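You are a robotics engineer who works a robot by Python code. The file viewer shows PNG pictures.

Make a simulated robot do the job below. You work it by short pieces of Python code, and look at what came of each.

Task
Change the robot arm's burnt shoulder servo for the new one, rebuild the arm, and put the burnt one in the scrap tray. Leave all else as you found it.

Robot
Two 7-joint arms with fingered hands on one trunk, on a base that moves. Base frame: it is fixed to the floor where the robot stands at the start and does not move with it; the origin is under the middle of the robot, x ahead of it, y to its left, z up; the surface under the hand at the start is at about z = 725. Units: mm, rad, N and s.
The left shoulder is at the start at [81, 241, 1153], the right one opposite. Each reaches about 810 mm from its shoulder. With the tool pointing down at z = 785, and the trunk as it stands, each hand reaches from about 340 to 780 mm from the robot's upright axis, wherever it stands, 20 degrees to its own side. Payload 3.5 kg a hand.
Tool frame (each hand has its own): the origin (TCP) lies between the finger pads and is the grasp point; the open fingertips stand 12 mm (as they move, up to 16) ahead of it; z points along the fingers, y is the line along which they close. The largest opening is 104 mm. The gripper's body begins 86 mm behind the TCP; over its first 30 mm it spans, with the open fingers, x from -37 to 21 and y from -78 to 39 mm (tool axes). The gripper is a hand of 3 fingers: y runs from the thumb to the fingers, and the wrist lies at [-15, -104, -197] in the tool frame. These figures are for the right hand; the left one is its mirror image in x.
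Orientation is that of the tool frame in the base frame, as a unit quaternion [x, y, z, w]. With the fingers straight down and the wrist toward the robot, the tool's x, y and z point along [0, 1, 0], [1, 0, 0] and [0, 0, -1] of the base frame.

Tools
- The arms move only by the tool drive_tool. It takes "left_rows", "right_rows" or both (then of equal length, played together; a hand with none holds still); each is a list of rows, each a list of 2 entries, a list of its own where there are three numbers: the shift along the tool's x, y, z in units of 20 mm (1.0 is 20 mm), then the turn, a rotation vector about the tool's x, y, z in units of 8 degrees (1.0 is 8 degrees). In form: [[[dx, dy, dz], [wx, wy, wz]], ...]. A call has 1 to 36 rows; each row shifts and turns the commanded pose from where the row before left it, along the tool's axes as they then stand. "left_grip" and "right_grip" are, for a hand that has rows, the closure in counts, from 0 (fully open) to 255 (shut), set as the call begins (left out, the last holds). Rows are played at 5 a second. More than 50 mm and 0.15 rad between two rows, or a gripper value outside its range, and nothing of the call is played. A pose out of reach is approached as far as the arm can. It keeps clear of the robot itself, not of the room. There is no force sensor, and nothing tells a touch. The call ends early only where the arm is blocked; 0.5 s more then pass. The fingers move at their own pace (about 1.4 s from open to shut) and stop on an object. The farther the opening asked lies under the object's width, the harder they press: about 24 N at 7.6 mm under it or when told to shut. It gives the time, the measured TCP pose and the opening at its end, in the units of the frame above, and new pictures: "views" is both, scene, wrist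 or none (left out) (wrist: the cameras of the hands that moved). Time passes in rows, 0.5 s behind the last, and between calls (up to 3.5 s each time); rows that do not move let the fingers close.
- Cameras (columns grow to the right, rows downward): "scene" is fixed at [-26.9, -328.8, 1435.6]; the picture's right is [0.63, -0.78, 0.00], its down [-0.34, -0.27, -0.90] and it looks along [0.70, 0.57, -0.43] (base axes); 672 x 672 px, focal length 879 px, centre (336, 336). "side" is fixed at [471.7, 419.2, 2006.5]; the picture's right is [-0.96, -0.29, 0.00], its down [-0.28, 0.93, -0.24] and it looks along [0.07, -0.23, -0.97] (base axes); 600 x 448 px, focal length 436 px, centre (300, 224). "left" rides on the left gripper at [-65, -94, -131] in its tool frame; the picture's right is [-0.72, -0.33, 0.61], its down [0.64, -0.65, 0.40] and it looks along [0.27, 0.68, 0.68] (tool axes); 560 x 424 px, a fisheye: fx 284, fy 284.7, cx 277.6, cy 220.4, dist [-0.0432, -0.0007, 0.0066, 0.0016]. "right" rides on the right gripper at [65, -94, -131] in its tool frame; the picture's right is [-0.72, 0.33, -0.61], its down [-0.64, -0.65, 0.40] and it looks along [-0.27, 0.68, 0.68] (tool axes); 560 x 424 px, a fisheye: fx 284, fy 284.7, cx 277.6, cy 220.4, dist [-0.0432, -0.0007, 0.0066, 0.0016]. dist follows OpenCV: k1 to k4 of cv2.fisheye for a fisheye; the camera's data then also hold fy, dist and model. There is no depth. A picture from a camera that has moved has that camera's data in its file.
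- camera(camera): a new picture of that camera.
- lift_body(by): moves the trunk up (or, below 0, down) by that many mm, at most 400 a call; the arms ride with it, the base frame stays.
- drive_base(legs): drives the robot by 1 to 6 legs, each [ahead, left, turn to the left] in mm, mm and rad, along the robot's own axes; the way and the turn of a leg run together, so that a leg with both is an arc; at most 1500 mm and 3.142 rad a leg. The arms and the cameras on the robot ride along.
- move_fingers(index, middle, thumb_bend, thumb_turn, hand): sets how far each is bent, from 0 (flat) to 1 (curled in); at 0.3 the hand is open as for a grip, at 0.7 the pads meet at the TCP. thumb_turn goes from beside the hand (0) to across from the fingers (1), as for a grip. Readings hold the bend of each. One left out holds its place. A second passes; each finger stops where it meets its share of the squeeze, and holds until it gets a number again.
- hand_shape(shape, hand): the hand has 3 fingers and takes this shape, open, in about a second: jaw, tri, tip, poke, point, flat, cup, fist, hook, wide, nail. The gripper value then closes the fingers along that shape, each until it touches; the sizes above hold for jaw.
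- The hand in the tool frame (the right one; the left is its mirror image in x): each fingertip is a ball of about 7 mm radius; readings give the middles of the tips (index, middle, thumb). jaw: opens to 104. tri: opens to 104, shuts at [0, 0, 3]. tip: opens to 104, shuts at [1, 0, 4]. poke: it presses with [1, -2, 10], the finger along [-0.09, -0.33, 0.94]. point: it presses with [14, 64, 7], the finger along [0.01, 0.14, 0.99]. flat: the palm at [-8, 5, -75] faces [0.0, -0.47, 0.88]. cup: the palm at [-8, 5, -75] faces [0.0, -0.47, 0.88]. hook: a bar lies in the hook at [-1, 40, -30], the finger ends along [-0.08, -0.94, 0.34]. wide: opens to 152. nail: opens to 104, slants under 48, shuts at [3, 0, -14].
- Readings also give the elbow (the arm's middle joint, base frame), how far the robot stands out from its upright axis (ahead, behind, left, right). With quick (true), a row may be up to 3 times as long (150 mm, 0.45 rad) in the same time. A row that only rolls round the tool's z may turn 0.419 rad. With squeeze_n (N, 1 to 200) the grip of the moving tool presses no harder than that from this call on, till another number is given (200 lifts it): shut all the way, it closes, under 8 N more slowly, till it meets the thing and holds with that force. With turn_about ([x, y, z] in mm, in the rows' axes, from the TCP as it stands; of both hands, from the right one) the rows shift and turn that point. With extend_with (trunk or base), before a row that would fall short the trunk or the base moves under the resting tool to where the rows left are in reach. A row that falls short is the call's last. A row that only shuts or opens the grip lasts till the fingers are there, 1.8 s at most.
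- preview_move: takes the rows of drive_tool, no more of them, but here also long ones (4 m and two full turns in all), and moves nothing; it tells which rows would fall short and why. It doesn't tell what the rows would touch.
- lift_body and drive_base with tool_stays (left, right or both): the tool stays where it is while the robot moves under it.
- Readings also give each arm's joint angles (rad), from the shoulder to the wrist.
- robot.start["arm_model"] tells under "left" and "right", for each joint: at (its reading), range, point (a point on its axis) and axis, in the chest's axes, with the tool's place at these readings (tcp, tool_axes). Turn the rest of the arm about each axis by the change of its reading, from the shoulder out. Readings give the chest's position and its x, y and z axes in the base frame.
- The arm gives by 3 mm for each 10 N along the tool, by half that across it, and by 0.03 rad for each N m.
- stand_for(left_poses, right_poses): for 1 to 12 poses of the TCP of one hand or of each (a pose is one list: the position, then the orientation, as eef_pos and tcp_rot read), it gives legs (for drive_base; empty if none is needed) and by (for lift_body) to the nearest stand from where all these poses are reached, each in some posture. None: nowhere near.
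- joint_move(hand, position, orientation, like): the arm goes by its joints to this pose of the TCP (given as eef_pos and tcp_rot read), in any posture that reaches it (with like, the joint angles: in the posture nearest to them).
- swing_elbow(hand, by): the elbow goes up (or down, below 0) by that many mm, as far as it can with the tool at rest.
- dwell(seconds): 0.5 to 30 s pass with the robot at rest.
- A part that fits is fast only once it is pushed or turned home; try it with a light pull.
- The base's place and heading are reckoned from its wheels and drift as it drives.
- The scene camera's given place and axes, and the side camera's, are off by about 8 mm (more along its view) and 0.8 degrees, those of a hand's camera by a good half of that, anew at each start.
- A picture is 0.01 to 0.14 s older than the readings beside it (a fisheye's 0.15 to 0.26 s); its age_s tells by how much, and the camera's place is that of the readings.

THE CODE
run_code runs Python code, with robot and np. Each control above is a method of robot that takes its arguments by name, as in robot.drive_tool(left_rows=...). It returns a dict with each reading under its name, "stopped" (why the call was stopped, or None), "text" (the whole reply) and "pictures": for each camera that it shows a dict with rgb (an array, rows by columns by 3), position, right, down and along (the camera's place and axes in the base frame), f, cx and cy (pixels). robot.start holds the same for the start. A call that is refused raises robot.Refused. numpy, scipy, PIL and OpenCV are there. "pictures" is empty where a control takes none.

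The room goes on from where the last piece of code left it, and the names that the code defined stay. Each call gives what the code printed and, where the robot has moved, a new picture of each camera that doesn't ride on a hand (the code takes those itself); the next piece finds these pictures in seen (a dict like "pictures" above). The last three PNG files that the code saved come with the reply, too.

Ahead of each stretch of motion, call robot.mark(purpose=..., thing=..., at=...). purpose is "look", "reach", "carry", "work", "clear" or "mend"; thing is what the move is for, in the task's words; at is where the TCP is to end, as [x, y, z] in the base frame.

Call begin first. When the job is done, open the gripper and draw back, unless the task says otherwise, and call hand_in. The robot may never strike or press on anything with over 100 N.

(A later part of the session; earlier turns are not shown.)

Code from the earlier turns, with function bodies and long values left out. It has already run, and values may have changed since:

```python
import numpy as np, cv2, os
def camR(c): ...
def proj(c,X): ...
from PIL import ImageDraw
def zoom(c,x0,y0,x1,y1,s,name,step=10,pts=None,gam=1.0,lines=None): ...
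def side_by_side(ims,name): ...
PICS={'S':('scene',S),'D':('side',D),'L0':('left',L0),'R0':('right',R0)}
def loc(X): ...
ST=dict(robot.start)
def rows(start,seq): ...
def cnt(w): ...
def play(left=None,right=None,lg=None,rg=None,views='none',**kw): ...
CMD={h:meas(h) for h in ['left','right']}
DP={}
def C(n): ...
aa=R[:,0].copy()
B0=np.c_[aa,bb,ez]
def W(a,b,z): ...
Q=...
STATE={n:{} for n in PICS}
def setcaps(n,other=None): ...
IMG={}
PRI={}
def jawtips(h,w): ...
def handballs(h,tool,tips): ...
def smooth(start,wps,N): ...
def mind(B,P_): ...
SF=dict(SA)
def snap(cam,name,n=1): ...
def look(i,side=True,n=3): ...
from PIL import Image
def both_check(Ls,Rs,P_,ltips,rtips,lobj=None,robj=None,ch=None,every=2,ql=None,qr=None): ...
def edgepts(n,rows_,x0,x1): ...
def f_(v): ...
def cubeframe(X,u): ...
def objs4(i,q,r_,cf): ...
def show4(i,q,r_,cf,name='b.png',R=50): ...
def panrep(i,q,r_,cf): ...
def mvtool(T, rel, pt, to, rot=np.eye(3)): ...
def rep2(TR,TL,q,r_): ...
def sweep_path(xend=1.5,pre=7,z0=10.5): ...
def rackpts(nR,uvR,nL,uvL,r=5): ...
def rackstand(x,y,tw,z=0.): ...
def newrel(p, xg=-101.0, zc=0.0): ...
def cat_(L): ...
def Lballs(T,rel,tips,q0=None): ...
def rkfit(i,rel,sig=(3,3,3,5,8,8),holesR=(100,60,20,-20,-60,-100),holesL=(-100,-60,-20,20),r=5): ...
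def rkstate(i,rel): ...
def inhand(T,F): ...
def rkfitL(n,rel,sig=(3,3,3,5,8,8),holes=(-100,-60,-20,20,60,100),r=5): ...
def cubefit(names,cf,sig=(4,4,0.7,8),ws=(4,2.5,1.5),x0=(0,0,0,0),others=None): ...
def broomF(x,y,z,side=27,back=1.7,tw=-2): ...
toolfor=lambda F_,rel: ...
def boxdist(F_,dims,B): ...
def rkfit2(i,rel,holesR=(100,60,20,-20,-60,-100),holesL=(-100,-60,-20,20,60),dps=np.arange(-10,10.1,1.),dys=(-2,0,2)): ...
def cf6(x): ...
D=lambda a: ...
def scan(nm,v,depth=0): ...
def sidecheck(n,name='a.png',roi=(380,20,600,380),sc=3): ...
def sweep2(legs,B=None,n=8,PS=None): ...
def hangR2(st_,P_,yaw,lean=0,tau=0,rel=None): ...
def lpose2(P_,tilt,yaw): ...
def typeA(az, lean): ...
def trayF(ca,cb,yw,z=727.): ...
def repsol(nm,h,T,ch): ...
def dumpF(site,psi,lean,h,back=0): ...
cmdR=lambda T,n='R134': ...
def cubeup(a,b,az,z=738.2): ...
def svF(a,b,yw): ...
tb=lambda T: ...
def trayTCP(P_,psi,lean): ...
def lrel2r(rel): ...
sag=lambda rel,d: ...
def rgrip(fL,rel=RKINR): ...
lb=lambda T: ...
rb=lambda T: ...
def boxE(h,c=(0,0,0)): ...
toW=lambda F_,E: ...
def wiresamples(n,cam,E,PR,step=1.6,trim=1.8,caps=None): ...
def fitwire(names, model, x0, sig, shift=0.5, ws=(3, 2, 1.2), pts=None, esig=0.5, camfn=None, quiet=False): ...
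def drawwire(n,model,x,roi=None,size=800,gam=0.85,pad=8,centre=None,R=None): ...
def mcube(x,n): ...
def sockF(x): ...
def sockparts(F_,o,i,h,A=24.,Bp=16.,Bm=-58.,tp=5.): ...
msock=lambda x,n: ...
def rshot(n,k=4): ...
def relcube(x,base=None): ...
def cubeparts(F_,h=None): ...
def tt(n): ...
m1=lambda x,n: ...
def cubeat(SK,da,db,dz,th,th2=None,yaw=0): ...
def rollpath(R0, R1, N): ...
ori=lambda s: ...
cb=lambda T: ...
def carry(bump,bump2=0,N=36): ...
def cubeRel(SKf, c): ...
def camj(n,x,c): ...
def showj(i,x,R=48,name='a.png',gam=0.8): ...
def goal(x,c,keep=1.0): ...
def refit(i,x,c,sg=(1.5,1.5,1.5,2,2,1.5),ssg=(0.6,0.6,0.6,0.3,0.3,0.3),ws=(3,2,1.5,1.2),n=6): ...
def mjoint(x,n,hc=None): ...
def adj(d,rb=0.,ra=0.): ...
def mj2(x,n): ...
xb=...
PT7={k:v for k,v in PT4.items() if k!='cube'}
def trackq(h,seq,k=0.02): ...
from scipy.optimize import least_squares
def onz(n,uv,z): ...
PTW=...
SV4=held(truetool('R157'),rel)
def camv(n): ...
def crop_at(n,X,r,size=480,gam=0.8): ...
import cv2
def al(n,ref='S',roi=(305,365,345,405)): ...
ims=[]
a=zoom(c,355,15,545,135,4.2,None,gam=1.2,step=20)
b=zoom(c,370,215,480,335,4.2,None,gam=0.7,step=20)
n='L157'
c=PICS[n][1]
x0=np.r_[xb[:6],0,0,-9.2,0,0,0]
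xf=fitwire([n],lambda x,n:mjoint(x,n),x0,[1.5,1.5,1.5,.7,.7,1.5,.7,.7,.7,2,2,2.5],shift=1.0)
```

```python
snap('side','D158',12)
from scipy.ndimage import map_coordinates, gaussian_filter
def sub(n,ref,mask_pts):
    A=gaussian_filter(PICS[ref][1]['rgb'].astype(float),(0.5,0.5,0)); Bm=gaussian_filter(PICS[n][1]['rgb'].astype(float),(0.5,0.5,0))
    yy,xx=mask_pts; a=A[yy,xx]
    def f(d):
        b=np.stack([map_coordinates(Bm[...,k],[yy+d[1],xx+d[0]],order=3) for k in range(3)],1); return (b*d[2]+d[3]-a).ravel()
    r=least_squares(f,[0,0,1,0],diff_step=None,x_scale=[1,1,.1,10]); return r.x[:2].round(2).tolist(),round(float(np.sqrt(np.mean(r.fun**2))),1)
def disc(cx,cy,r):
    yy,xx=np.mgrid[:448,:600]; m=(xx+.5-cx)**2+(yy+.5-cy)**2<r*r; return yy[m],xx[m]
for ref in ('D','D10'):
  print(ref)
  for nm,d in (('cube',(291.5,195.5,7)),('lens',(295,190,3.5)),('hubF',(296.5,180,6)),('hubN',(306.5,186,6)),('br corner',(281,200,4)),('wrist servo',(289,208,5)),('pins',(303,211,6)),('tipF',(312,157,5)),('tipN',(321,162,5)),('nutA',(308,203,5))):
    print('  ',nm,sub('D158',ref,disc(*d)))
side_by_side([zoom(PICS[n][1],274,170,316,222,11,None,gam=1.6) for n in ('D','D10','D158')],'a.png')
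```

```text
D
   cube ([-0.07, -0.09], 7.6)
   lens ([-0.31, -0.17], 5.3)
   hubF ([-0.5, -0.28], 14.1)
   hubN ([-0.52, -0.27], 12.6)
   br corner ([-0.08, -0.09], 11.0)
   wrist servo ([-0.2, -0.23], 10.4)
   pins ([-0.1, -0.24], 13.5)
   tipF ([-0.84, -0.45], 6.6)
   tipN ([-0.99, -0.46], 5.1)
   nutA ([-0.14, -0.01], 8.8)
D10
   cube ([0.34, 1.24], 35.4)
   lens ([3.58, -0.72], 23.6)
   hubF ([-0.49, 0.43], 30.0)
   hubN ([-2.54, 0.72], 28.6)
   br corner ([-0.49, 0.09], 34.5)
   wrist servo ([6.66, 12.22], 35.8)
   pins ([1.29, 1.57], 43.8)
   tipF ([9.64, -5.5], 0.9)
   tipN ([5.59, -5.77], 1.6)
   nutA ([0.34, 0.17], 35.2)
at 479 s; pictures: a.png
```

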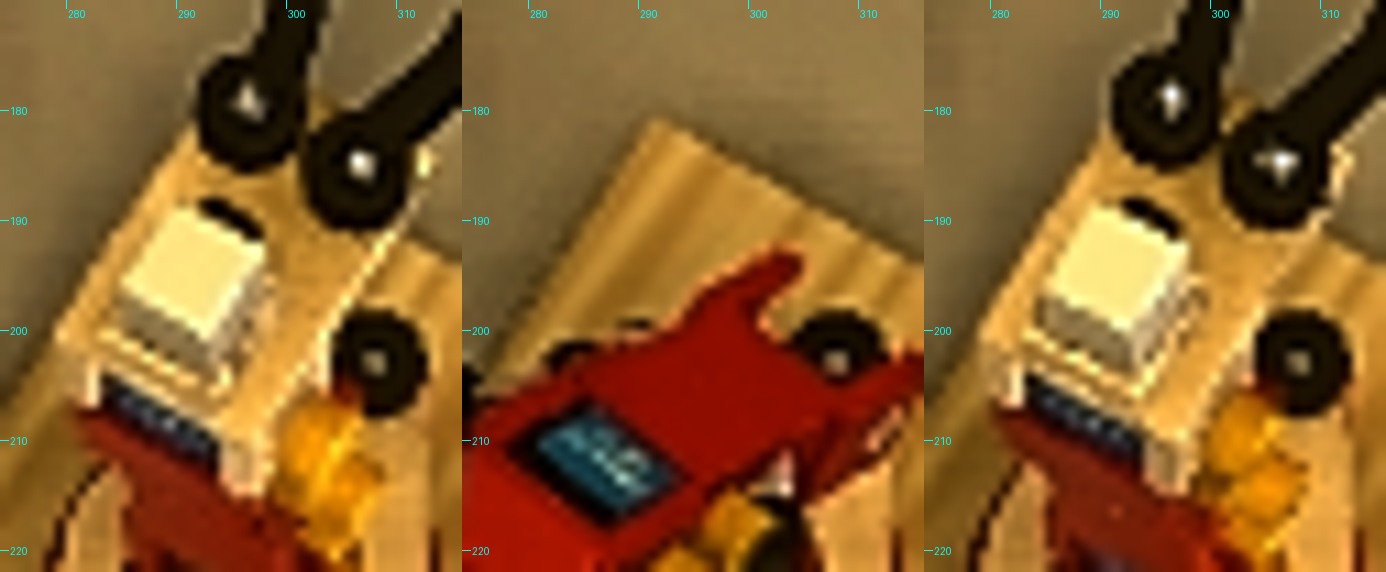

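```python
R0=CMD['right']; L0=CMD['left']
print(loc(L0[0]), (B0.T@L0[1]).round(2), ST['left_fingertips'])
RE=(W(215,-215,900),typeA(95,45))
Rs=smooth(R0,[(W(333,-116,792),R0[1]),(W(295,-135,835),R0[1]),RE],12)
LE=(L0[0]+B0@np.array([-95,55,0.]),L0[1])
Ls=smooth(L0,[LE],12)
P8={k:v for k,v in PT7.items() if k not in('tray','burnt')}; P8.update(PTW); P8['burnt']=('box',SV4[0],SV4[1],np.array([19.3,11.7,25.3]))
print(mind(handballs('right',R0,jawtips('right',72)),PTW))
both_check(Ls,Rs,P8,jawtips('left',72),jawtips('right',72),every=1)
pv=robot.preview_move(right_rows=rows(R0,Rs),left_rows=rows(L0,Ls)); print(pv['text'][:300])
```

```text
[-27.38 119.64 991.2 ] [[-0.11  0.99  0.04]
 [ 0.92  0.12 -0.36]
 [-0.37 -0.   -0.93]] [[-6.2, 43.3, 4.4], [10.7, 42.7, 3.6], [0.1, -44.6, 3.0]]
(16, 'near', 'index')
0 L [-29. 121. 991.] [ 1.6  1.  -1.1  1.7  1.6 -1.1  0.4] e0 (80, 'wsock', 'index') | R [ 352. -116.  769.] [ 1.4  0.3 -1.4  0.7  0.8 -0.4 -0.5] e0 (17, 'near', 'index') | pair (338, 'index', 'fore')
1 L [-35. 124. 991.] [ 1.6  1.  -1.1  1.7  1.6 -1.1  0.4] e0 (83, 'wsock', 'index') | R [ 344. -115.  779.] [ 1.3  0.3 -1.3  0.8  0.7 -0.5 -0.4] e0 (19, 'near', 'index') | pair (337, 'index', 'fore')
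2 L [-42. 128. 991.] [ 1.5  1.1 -1.1  1.7  1.6 -1.1  0.4] e0 (87, 'wsock', 'index') | R [ 333. -116.  792.] [ 1.3  0.4 -1.3  1.   0.6 -0.5 -0.3] e0 (22, 'burnt', 'index') | pair (337, 'index', 'wrist')
3 L [-52. 134. 991.] [ 1.5  1.1 -1.1  1.8  1.7 -1.1  0.4] e0 (93, 'wsock', 'index') | R [ 318. -122.  810.] [ 1.3  0.4 -1.3  1.1  0.5 -0.7 -0.3] e0 (29, 'burnt', 'index') | pair (340, 'index', 'wrist')
4 L [-63. 140. 991.] [ 1.5  1.1 -1.   1.8  1.7 -1.2  0.3] e0 (100, 'wsock', 'index') | R [ 302. -131.  828.] [ 1.3  0.5 -1.2  1.3  0.5 -0.7 -0.3] e0 (47, 'burnt', 'index') | pair (343, 'index', 'palm')
5 L [-75. 147. 991.] [ 1.5  1.2 -1.   1.8  1.7 -1.2  0.3] e0 (107, 'wsock', 'index') | R [ 284. -142.  846.] [ 1.3  0.5 -1.2  1.5  0.5 -0.8 -0.2] e0 (70, 'burnt', 'index') | pair (349, 'index', 'palm')
6 L [-87. 154. 991.] [ 1.5  1.2 -1.   1.8  1.7 -1.2  0.3] e0 (115, 'wsock', 'index') | R [ 266. -157.  861.] [ 1.3  0.6 -1.2  1.6  0.5 -0.9 -0.2] e0 (93, 'burnt', 'index') | pair (359, 'index', 'palm')
7 L [-98. 160. 991.] [ 1.4  1.2 -1.   1.8  1.7 -1.2  0.3] e0 (124, 'wsock', 'index') | R [ 250. -172.  875.] [ 1.3  0.7 -1.2  1.7  0.6 -0.9 -0.3] e0 (114, 'burnt', 'index') | pair (371, 'upper', 'upper')
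8 L [-108.  166.  991.] [ 1.4  1.3 -1.   1.8  1.8 -1.2  0.2] e0 (132, 'wsock', 'index') | R [ 236. -188.  886.] [ 1.2  0.8 -1.1  1.8  0.6 -0.9 -0.3] e0 (131, 'near', 'index') | pair (371, 'upper', 'upper')
9 L [-115.  171.  991.] [ 1.4  1.3 -0.9  1.8  1.8 -1.2  0.2] e0 (139, 'wfork', 'index') | R [ 225. -202.  894.] [ 1.2  0.8 -1.1  1.9  0.6 -0.9 -0.3] e0 (141, 'rack', 'index') | pair (371, 'upper', 'upper')
10 L [-120.  174.  991.] [ 1.4  1.3 -0.9  1.8  1.8 -1.2  0.2] e0 (143, 'wfork', 'index') | R [ 218. -211.  898.] [ 1.2  0.9 -1.1  2.   0.6 -0.9 -0.3] e0 (148, 'rack', 'index') | pair (371, 'upper', 'upper')
11 L [-122.  175.  991.] [ 1.4  1.3 -0.9  1.8  1.8 -1.2  0.2] e0 (145, 'wfork', 'index') | R [ 215. -215.  900.] [ 1.2  0.9 -1.1  2.   0.6 -1.  -0.3] e0 (151, 'rack', 'index') | pair (371, 'upper', 'upper')
every row is in reach
left fingertips at the last pose, as now bent (base frame): [[539.0, 311.0, 990.0], [541.0, 327.0, 984.0], [453.0, 328.0, 989.0]]
right fingertips at the last pose, as now bent (base frame): [[728.0, -119.0, 894.0], [742.0, -121.0, 906.0], [727.0, -154.0, 900.0]]
at 479 s; pictures: scene, side
```

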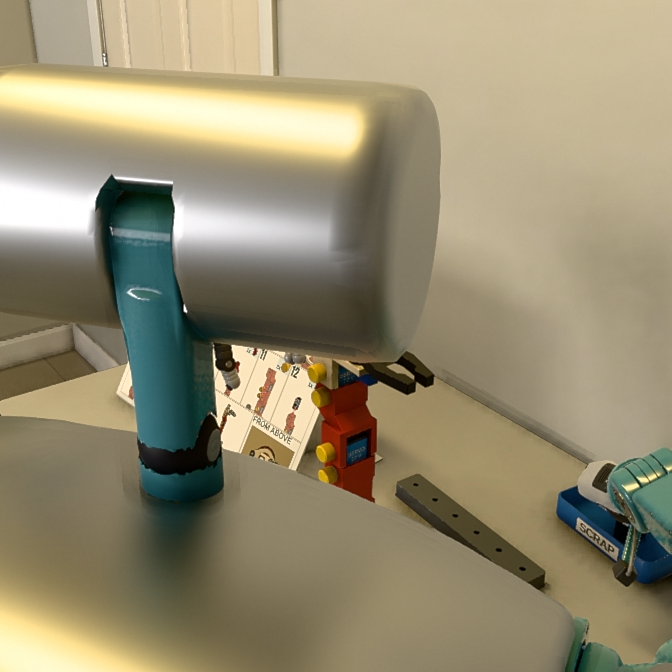

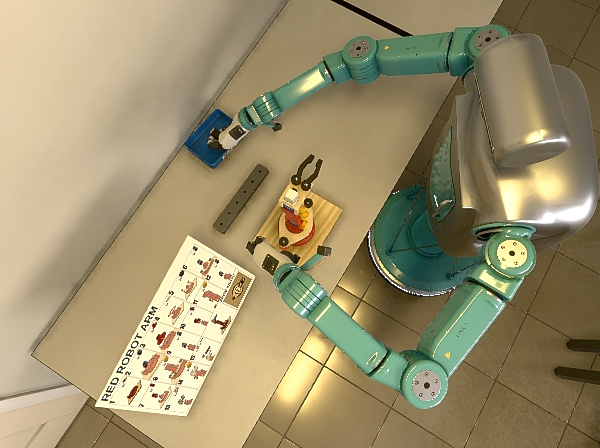

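```python
robot.mark(purpose='clear',thing='burnt servo',at=list(map(float,RE[0])))
r=play(right=[R0]*3+Rs,left=[L0]*3+Ls,rg=cnt(72))
look(159); snap('scene','S159',3)
side_by_side([Image.fromarray(C('L159')['rgb']).resize((840,636),Image.BICUBIC),Image.fromarray(C('R159')['rgb']).resize((840,636),Image.BICUBIC)],'a.png')
side_by_side([zoom(PICS[n][1],160,90,370,330,3.2,None,step=20) for n in ('D','D159')],'b.png')
```

```text
t 483.4 stopped None
left loc [-122.38  174.03  992.2 ] err(loc) [ 0.   -0.61  1.  ] rot err deg [ 0.03  0.17 -0.06] w 72.3 tips [[-6.2, 43.3, 4.4], [10.7, 42.7, 3.6], [0.1, -44.6, 3.0]] q [1.515, 1.328, -1.087, 1.813, 1.838, -1.129, 0.178] el [-504.  202. 1107.]
right loc [ 215.99 -214.84  900.6 ] err(loc) [0.99 0.16 0.6 ] rot err deg [-0.25 -0.03 -0.23] w 70.1 tips [[5.5, 42.7, 3.5], [-10.9, 42.6, 4.5], [0.2, -44.4, 2.6]] q [1.379, 0.909, -1.307, 1.986, 0.632, -0.888, -0.143] el [  65. -614. 1046.]
at 483 s; pictures: scene, side, a.png, b.png
```

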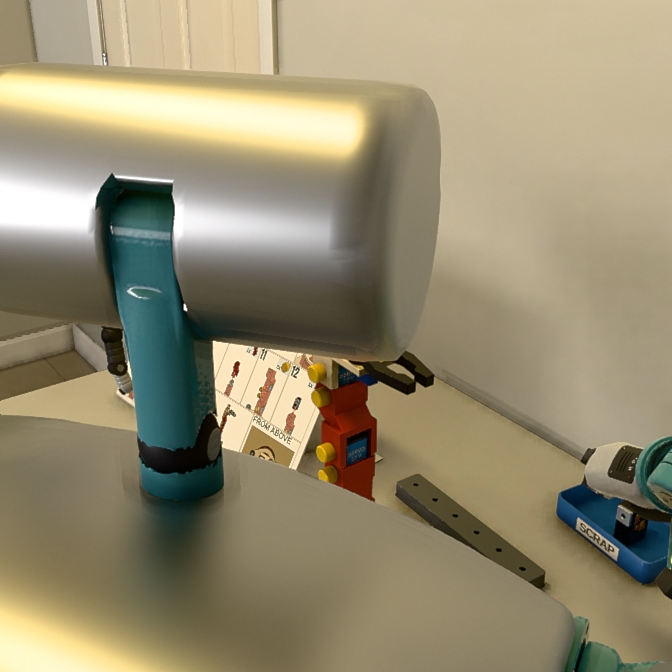

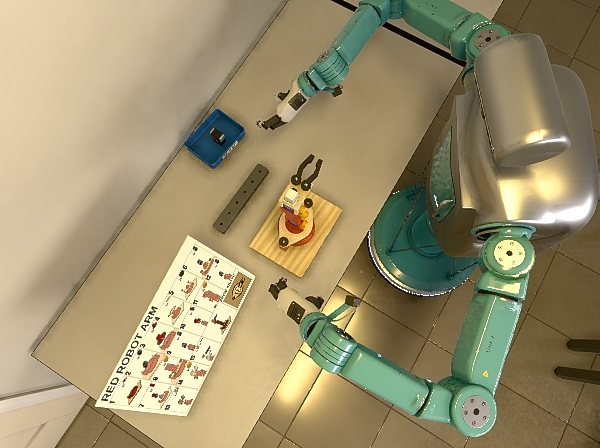

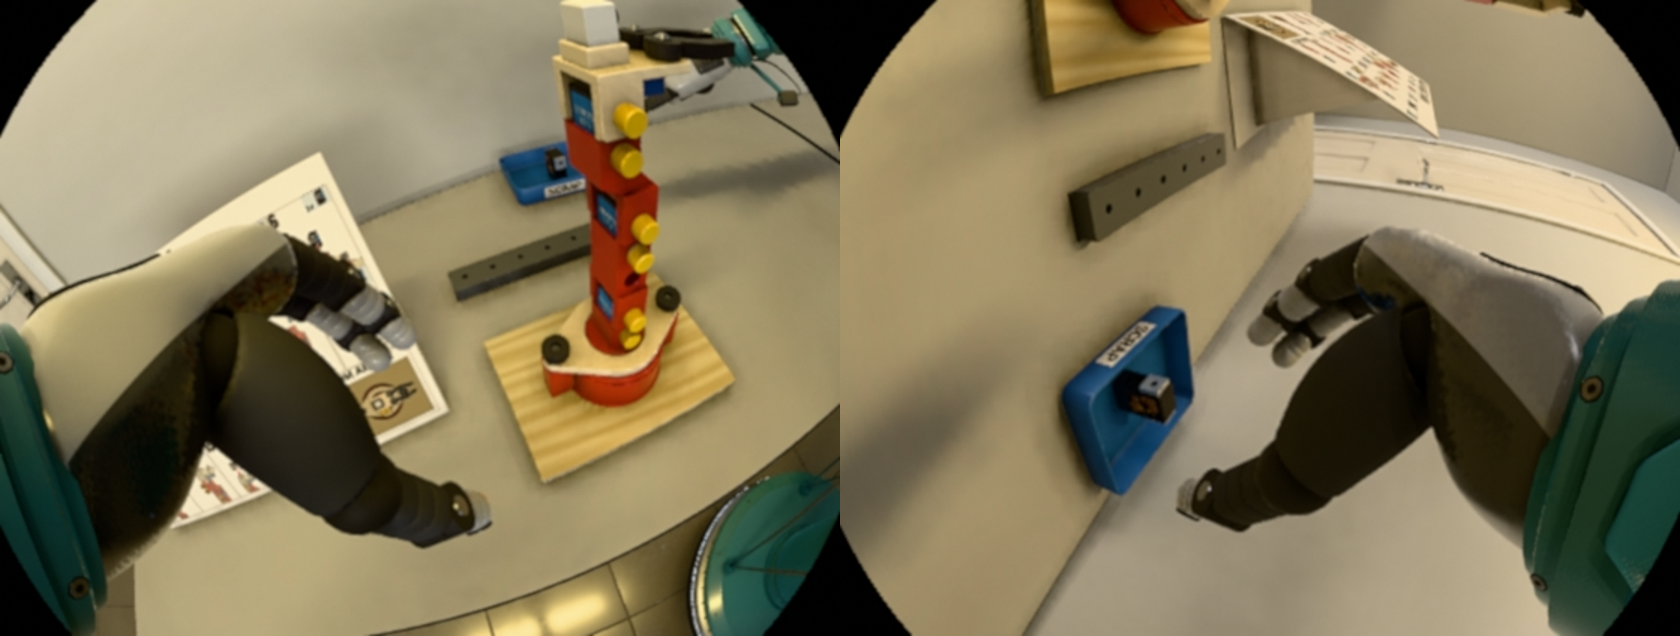

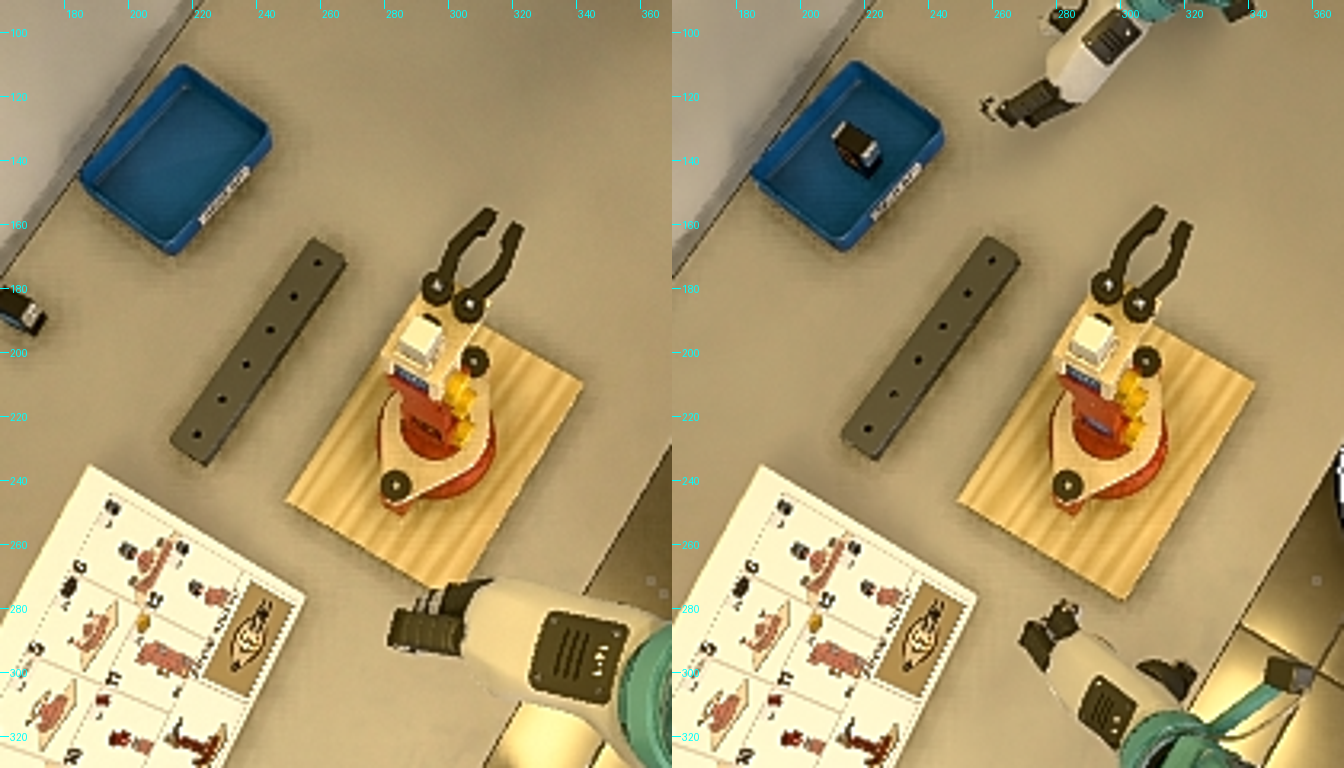

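```python
snap('left','L160',8)
a=zoom(PICS['L160'][1],365,130,455,250,7,None,gam=0.7,step=20)
b=zoom(PICS['S'][1],285,420,385,600,4.6,None,gam=0.7,step=20)
c_=zoom(PICS['S110'][1],285,420,385,600,4.6,None,gam=0.7,step=20)
side_by_side([a,b,c_],'a.png')
print(ST['left_gripper_width'],ST['right_gripper_width'])
```

```text
72.3 70.1
at 483 s; pictures: a.png
```

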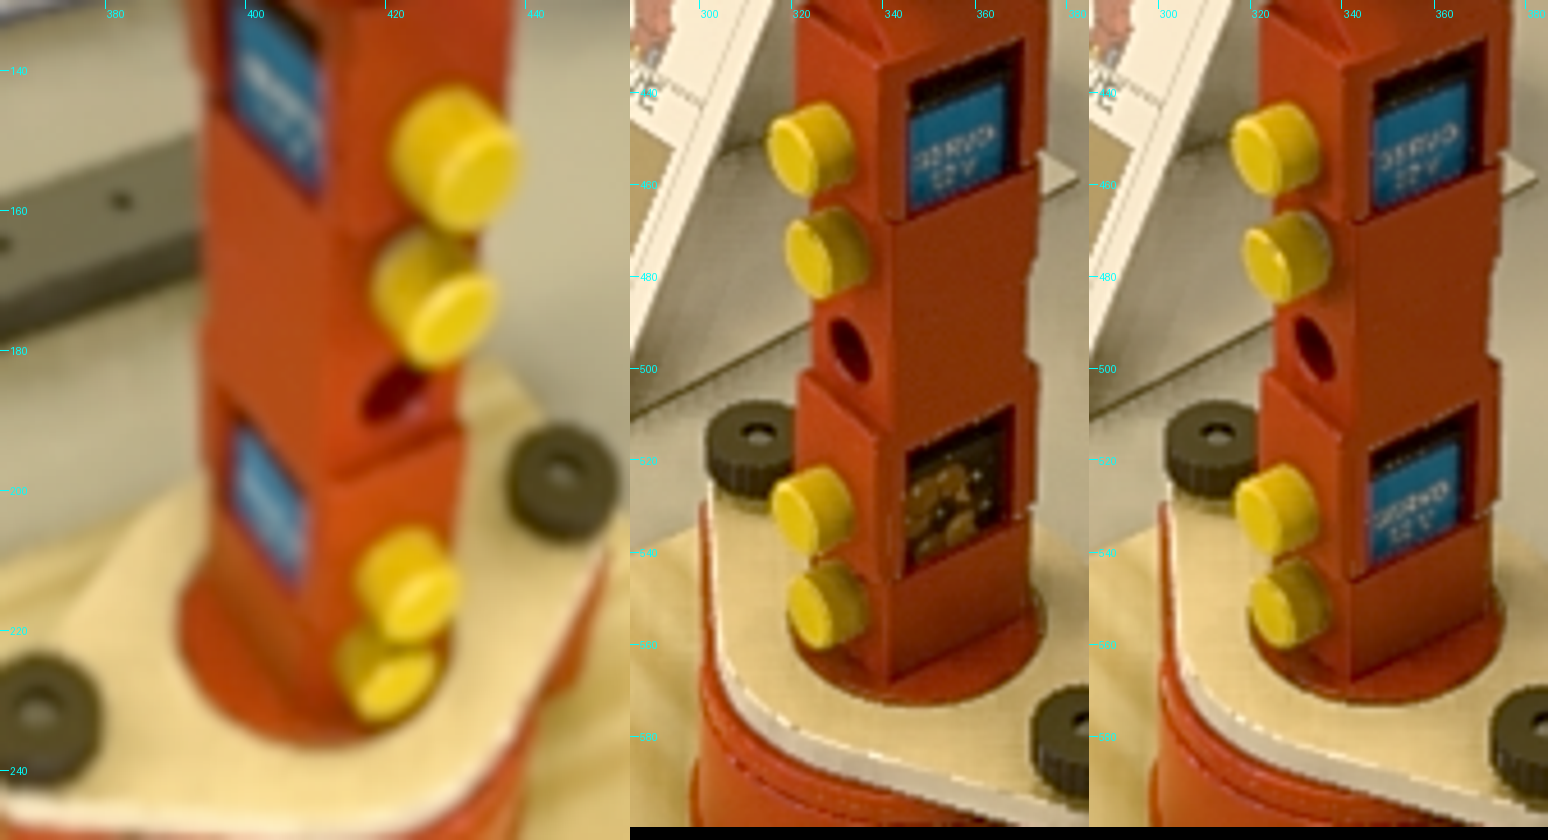

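```python
snap('scene','S160',12)
def sdisc(cx,cy,r):
    yy,xx=np.mgrid[:672,:672]; m=(xx+.5-cx)**2+(yy+.5-cy)**2<r*r; return yy[m],xx[m]
feat=(('wup',(316,372,11)),('wlo',(319,397,11)),('eup',(322,452,11)),('elo',(325,476,9)),('hole',(333,496,8)),('sup',(322,531,11)),('slo',(325,551,11)),('e-servo',(356,452,14)),('w-servo',(345,376,10)))
for n in ('S110','S160'):
    print(n,[(nm,)+tuple(sub(n,'S',sdisc(*d))) for nm,d in feat])
cam=PICS['S'][1]; X=W(-25,0,900); print('px per mm out',proj(cam,(X-aa)[None])[0]-proj(cam,X[None])[0])
side_by_side([zoom(PICS[n][1],308,436,348,496,11,None,gam=0.8,step=10) for n in ('S','S110','S160')],'a.png')
```

```text
S110 [('wup', [1.08, 0.25], 6.8), ('wlo', [0.67, -0.11], 8.2), ('eup', [1.03, -0.05], 5.5), ('elo', [-0.04, 1.33], 9.9), ('hole', [1.21, -0.31], 5.0), ('sup', [0.98, -0.13], 6.5), ('slo', [0.53, -0.22], 7.7), ('e-servo', [1.0, -0.26], 3.0), ('w-servo', [1.11, -0.25], 4.2)]
S160 [('wup', [0.86, 0.18], 13.7), ('wlo', [0.65, -0.03], 13.0), ('eup', [1.08, -0.07], 5.3), ('elo', [-0.56, -0.71], 20.0), ('hole', [-2.25, 1.5], 35.1), ('sup', [5.03, -0.79], 45.0), ('slo', [0.84, -0.71], 43.5), ('e-servo', [0.89, -0.45], 4.3), ('w-servo', [0.71, -0.54], 7.9)]
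px per mm out [-0.78  0.35]
at 483 s; pictures: a.png
```

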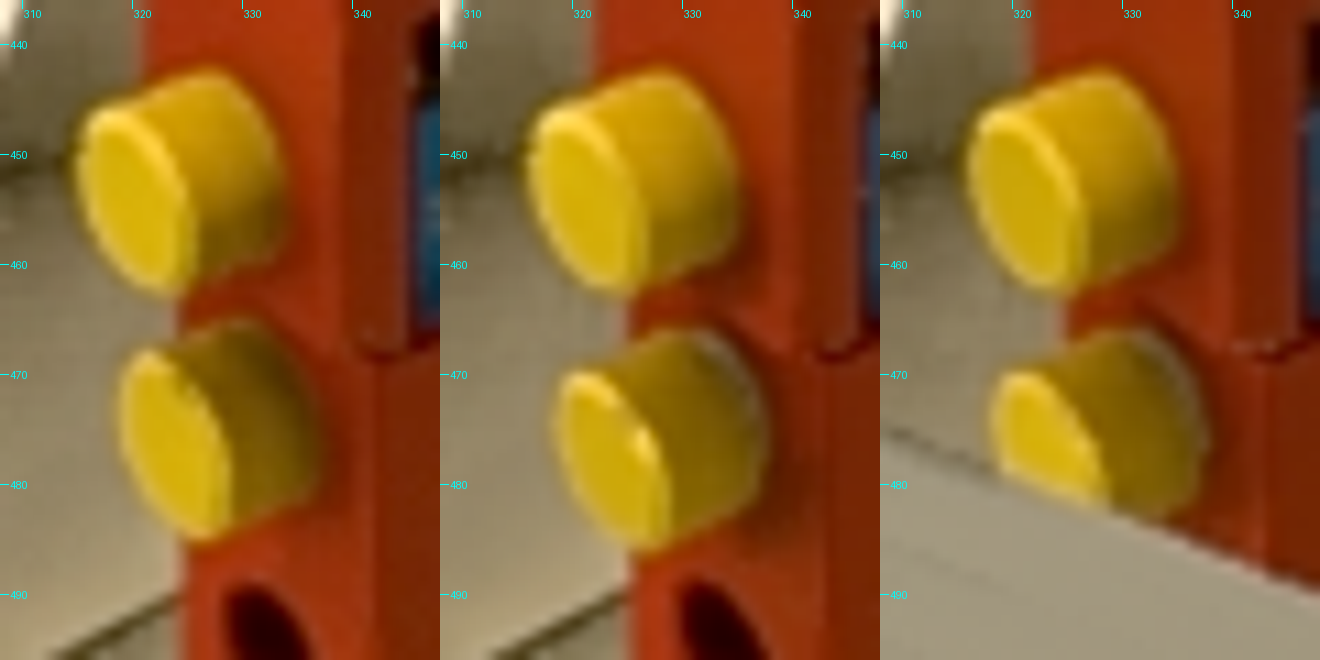

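```python
import linecache,re
keys=sorted([k for k in linecache.cache if re.fullmatch(r'code\d+',k)],key=lambda k:int(k[4:]))
print(len(keys),keys[:2],keys[-2:])
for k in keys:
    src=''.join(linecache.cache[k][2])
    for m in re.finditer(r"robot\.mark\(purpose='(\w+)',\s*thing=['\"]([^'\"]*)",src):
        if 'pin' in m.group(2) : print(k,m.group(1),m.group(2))
ims=[]
for n in ('S68','S76','S80','S85','S86','S93','S94','S98','S100','S110'):
    im=zoom(PICS[n][1],300,430,360,570,2.6,None,gam=0.7,step=50); ImageDraw.Draw(im).text((60,20),n,fill=(255,255,255)); ims.append(im)
side_by_side(ims,'a.png')
side_by_side([zoom(PICS[n][1],300,355,340,415,11,None,gam=0.8,step=10) for n in ('S','S110','S160')],'b.png')
side_by_side([zoom(PICS[n][1],308,512,348,572,11,None,gam=0.8,step=10) for n in ('S','S110')],'c.png')
```

```text
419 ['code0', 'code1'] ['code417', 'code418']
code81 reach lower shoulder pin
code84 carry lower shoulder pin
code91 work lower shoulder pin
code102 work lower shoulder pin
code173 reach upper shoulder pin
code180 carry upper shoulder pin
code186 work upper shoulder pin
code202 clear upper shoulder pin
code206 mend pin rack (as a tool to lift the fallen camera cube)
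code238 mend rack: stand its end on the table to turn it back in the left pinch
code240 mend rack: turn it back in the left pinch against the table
at 483 s; pictures: a.png, b.png, c.png
```

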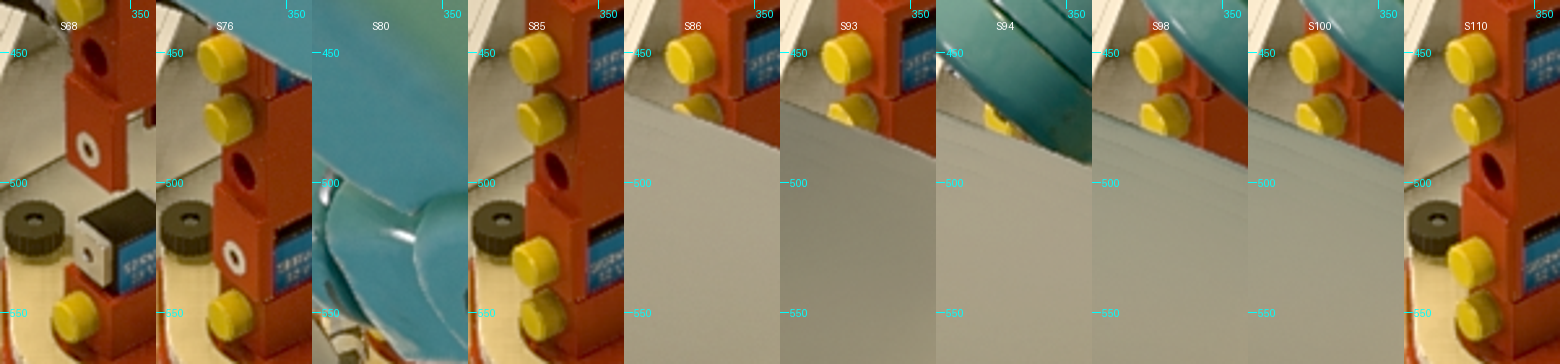

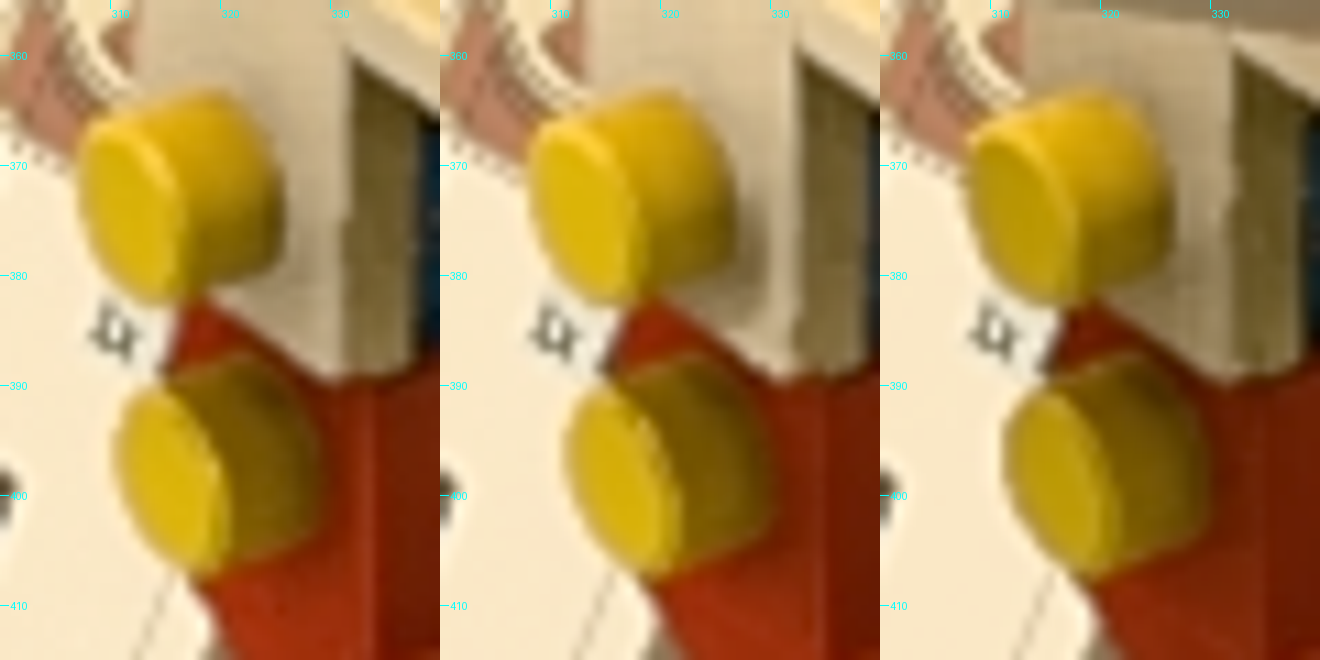

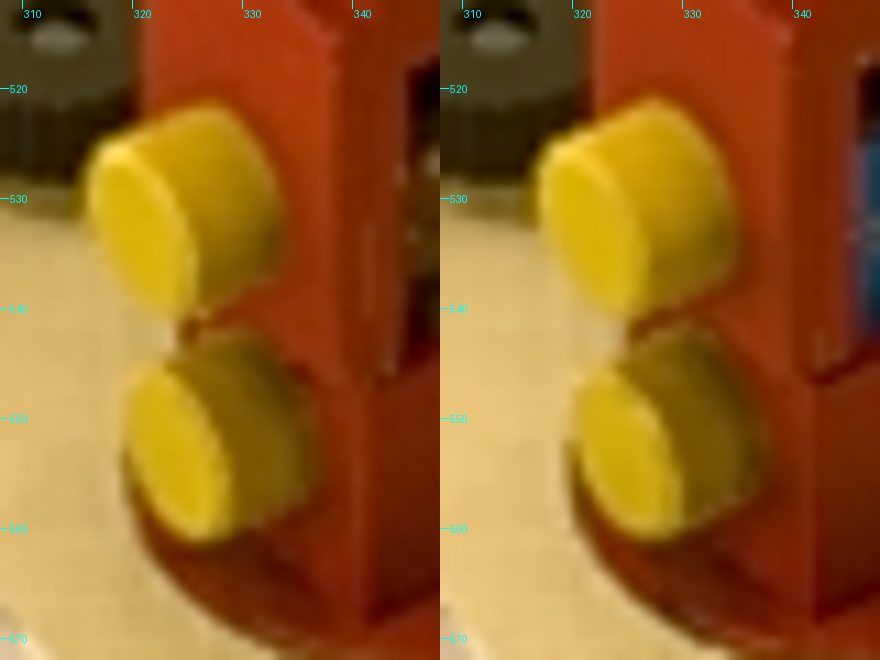

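```python
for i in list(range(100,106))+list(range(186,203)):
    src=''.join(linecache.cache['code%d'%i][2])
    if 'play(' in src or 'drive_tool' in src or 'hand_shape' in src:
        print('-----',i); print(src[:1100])
for k in ('elo','eup','lo','hn','link','_link2','board','chN','chF','wlo','sock'): p=PT7[k]; print(k,p[0],loc(p[1]).round(1),np.round(p[3],1))
side_by_side([zoom(PICS[n][1],308,436,348,496,6,None,gam=0.8,step=10) for n in ('S','S76','S85','S98','S110','S160')],'a.png')
```

```text
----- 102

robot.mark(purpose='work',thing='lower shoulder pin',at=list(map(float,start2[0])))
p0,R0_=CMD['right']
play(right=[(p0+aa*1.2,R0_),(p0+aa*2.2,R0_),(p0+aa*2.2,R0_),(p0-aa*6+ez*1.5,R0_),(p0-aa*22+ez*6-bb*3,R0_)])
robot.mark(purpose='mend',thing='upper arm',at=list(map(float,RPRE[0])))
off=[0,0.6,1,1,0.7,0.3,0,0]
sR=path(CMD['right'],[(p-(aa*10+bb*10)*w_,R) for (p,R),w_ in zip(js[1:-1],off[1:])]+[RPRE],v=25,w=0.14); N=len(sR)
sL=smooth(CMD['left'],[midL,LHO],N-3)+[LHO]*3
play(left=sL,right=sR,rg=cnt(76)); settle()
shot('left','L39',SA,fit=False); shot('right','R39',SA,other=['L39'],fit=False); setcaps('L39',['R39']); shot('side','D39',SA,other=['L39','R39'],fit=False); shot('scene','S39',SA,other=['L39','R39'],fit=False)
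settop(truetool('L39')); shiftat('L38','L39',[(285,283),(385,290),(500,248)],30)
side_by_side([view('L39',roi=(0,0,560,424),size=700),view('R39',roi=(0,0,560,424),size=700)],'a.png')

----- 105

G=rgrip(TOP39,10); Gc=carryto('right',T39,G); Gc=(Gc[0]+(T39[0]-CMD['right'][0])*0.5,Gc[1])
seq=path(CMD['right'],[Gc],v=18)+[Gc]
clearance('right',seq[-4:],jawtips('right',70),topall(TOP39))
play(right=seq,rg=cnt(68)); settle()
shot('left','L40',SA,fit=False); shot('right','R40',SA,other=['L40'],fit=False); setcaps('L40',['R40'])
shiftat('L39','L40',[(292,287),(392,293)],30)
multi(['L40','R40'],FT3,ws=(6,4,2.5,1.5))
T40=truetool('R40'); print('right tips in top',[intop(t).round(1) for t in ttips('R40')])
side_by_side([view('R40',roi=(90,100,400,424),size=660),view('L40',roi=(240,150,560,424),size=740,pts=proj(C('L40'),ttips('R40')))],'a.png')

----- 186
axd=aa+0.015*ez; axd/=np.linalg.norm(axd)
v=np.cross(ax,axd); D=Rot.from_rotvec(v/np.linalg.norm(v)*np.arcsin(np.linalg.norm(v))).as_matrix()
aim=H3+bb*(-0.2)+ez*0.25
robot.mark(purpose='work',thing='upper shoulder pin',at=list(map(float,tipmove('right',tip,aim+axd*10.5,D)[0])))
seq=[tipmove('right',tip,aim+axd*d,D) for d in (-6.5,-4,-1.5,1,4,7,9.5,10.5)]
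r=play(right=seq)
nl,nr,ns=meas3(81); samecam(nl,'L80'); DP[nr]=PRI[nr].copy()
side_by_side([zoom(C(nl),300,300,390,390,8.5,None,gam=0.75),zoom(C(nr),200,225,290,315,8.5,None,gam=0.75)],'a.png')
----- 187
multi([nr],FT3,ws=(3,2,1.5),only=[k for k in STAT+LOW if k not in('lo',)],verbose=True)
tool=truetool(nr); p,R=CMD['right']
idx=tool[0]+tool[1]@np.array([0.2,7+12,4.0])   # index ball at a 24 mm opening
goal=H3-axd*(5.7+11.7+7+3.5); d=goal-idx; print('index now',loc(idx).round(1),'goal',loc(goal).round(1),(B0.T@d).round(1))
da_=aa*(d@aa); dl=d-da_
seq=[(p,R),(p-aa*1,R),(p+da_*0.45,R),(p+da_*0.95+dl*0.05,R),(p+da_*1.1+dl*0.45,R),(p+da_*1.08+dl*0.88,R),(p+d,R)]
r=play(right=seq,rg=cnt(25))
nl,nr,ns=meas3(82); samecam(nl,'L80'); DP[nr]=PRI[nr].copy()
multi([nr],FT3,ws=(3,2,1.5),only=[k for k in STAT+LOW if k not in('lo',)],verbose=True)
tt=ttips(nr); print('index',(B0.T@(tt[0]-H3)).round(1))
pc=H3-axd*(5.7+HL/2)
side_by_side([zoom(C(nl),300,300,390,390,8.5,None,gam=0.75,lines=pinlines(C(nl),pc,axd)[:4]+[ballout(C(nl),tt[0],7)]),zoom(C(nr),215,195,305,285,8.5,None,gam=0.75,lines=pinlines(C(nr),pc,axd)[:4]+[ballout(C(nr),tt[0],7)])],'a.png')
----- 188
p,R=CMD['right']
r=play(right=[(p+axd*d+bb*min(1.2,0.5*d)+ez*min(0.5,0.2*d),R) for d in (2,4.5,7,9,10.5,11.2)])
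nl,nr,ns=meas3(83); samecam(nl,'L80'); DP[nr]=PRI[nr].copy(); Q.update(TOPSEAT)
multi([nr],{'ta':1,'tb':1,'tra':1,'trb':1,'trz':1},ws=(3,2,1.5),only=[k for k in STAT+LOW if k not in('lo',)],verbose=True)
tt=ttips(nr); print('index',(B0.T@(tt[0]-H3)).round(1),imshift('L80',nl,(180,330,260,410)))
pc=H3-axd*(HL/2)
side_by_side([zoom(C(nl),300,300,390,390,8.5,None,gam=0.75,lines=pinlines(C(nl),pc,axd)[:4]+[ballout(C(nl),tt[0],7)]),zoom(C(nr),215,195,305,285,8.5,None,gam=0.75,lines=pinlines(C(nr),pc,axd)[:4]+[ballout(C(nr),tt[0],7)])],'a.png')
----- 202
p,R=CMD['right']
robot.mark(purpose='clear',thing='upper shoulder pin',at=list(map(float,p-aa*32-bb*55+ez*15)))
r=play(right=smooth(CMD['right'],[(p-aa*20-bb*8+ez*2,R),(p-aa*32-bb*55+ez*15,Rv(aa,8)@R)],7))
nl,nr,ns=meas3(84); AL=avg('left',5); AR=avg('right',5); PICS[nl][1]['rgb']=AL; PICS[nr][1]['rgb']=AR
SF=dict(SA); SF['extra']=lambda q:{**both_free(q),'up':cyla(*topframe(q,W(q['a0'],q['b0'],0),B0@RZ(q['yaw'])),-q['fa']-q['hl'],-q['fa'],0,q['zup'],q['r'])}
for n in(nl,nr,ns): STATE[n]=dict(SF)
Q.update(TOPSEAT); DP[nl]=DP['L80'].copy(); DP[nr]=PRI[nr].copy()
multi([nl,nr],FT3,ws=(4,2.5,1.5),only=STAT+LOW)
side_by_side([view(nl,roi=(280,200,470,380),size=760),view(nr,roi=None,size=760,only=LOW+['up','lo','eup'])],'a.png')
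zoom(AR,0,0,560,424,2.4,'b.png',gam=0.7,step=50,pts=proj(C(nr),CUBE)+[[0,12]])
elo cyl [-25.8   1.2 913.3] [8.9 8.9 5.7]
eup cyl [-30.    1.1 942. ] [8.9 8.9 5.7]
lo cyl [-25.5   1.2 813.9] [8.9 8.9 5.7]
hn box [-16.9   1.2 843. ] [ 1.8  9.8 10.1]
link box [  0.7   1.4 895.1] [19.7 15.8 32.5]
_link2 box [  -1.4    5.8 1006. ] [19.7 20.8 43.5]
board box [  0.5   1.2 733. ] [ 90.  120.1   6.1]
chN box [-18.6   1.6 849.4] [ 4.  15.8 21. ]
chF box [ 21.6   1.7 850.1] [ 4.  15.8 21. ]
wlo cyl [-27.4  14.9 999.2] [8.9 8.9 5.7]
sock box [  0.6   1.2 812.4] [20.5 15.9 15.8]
at 483 s; pictures: a.png
```

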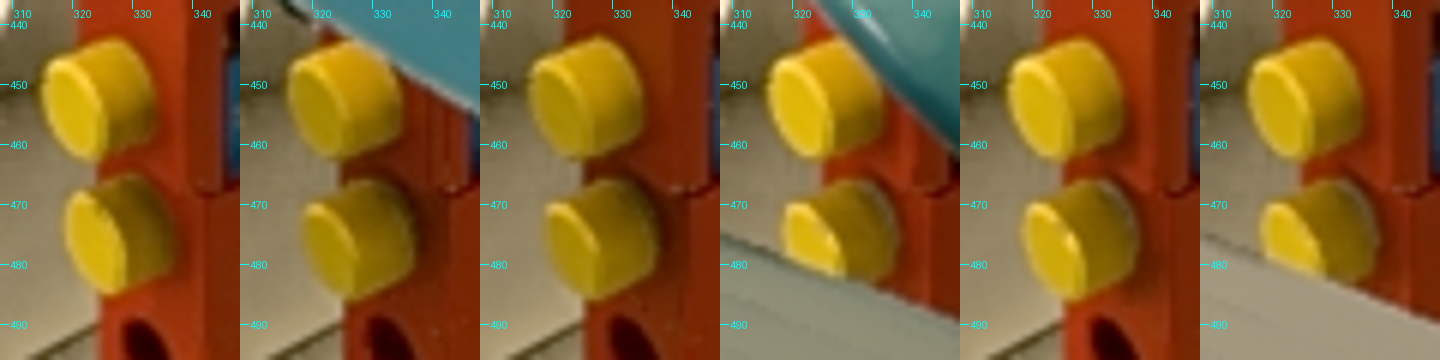

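```python
print({k:round(float(v),2) for k,v in Q.items()})
print([ (k,globals()[k]) for k in ('HL','PL_','SL','PINL','LP','SH','LS') if k in globals() and np.isscalar(globals()[k])])
Xf=W(22,1.2,913)
cand=[]
for n,(h,c) in PICS.items():
    if h in('left','right'):
        d=loc(c['position'])-loc(Xf)
        num=re.sub(r'\D','',n)
        if d[0]>15 and num and (int(num)>84 or int(num)<4):
            v=camR(c).T@(Xf-c['position']); ang=np.degrees(np.arccos(v[2]/np.linalg.norm(v)))
            if ang<56: cand.append((n,d.round().tolist(),round(ang),proj(c,Xf[None])[0].round().tolist()))
print(cand)
```

```text
{'a0': 0.64, 'b0': 1.19, 'yaw': 0.01, 'sa': 20.48, 'sb': 15.94, 'fa': 24.11, 'fb': 15.84, 'la': 19.66, 'zp': 796.56, 'zs': 828.19, 'zf': 829.24, 'zt': 871.2, 'zw': 863.08, 'wa': 16.09, 'zlo': 813.94, 'zup': 843.05, 'zel': 914.21, 'r': 8.9, 'hl': 11.4, 'ba': -0.13, 'bb': 0.03, 'byaw': -0.37, 'bha': 89.96, 'bhb': 120.06, 'zb': 739.02, 'bt': 12.13, 'hr': 47.0, 'zh': 787.62, 'nb': 66.2, 'nr': 13.64, 'nz0': 800.78, 'nz1': 810.78, 'pa': 10.26, 'pb': 77.94, 'ra': 190.86, 'rb': 9.72, 'ryaw': -1.2, 'rha': 19.93, 'rhb': 119.44, 'rz': 746.53, 'wb': 14.13, 'zwl': 1000.08, 'zwu': 1029.09, 'de': 99.9, 'va': 401.09, 'vb': 97.64, 'vyaw': 3.89, 'vha': 15.99, 'vhb': 11.6, 'vh': 50.4, 'ta': 0.97, 'tb': 0.48, 'tz': -0.44, 'tra': 0.3, 'trb': -1.04, 'trz': 0.12, 'px': -2.24, 'py': 0.9, 'pz': 0.12, 'prx': 1.77, 'pry': -1.82, 'pl': 15.5, 'pr': 2.6, 'out': 7.71, 'dro': 16.53, 'dyw': -0.56, 'ea': 15.71, 'eb': 11.65, 'eh': 50.52, 'ez0': 803.19, 'hw': 9.85, 'ht': 3.6, 'hz0': 29.73, 'hz1': 49.98, 'oa': -0.46, 'ob': -0.26, 'oyaw': -0.87, 'sa_': 0.0, 'sb_': 0.0, 'sz_': 0.0, 'sra': 0.0, 'srb': 0.0, 'srz': 0.0, 'ka': 189.92, 'kb': -49.8, 'kz': 746.54}
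[('HL', 11.7)]
[('R89', [33.0, -426.0, 122.0], 24, [164.0, 259.0]), ('R90', [33.0, -426.0, 122.0], 24, [164.0, 259.0]), ('R91', [33.0, -427.0, 122.0], 24, [164.0, 259.0]), ('R92', [33.0, -427.0, 122.0], 24, [164.0, 259.0]), ('R134', [53.0, -456.0, 144.0], 28, [339.0, 96.0]), ('R138', [72.0, -465.0, 108.0], 22, [189.0, 280.0]), ('R139', [40.0, -417.0, 95.0], 18, [208.0, 278.0]), ('R140', [39.0, -417.0, 94.0], 18, [208.0, 276.0]), ('R148', [53.0, -125.0, 274.0], 38, [95.0, 221.0]), ('R149', [61.0, -119.0, 261.0], 36, [102.0, 226.0]), ('R150', [60.0, -116.0, 257.0], 37, [99.0, 223.0]), ('R151', [72.0, -128.0, 223.0], 41, [77.0, 222.0]), ('R152', [77.0, -130.0, 214.0], 41, [78.0, 224.0]), ('R153', [77.0, -130.0, 214.0], 41, [78.0, 224.0]), ('R154', [102.0, -121.0, 236.0], 41, [80.0, 195.0]), ('R159', [62.0, -322.0, 34.0], 50, [347.0, -13.0])]
at 483 s; pictures: none, as the robot has not moved
```

```python
def cz(n,X,r,size=480):
    cam=C(n); uv=proj(cam,X[None])[0]
    return zoom(cam,uv[0]-r,uv[1]-r,uv[0]+r,uv[1]+r,size/(2*r),None,gam=0.6,step=20,pts=[uv])
side_by_side([cz('R154',Xf,40),cz('R152',Xf,40),cz('R138',Xf,40)],'a.png')
```

```text
at 483 s; pictures: a.png
```

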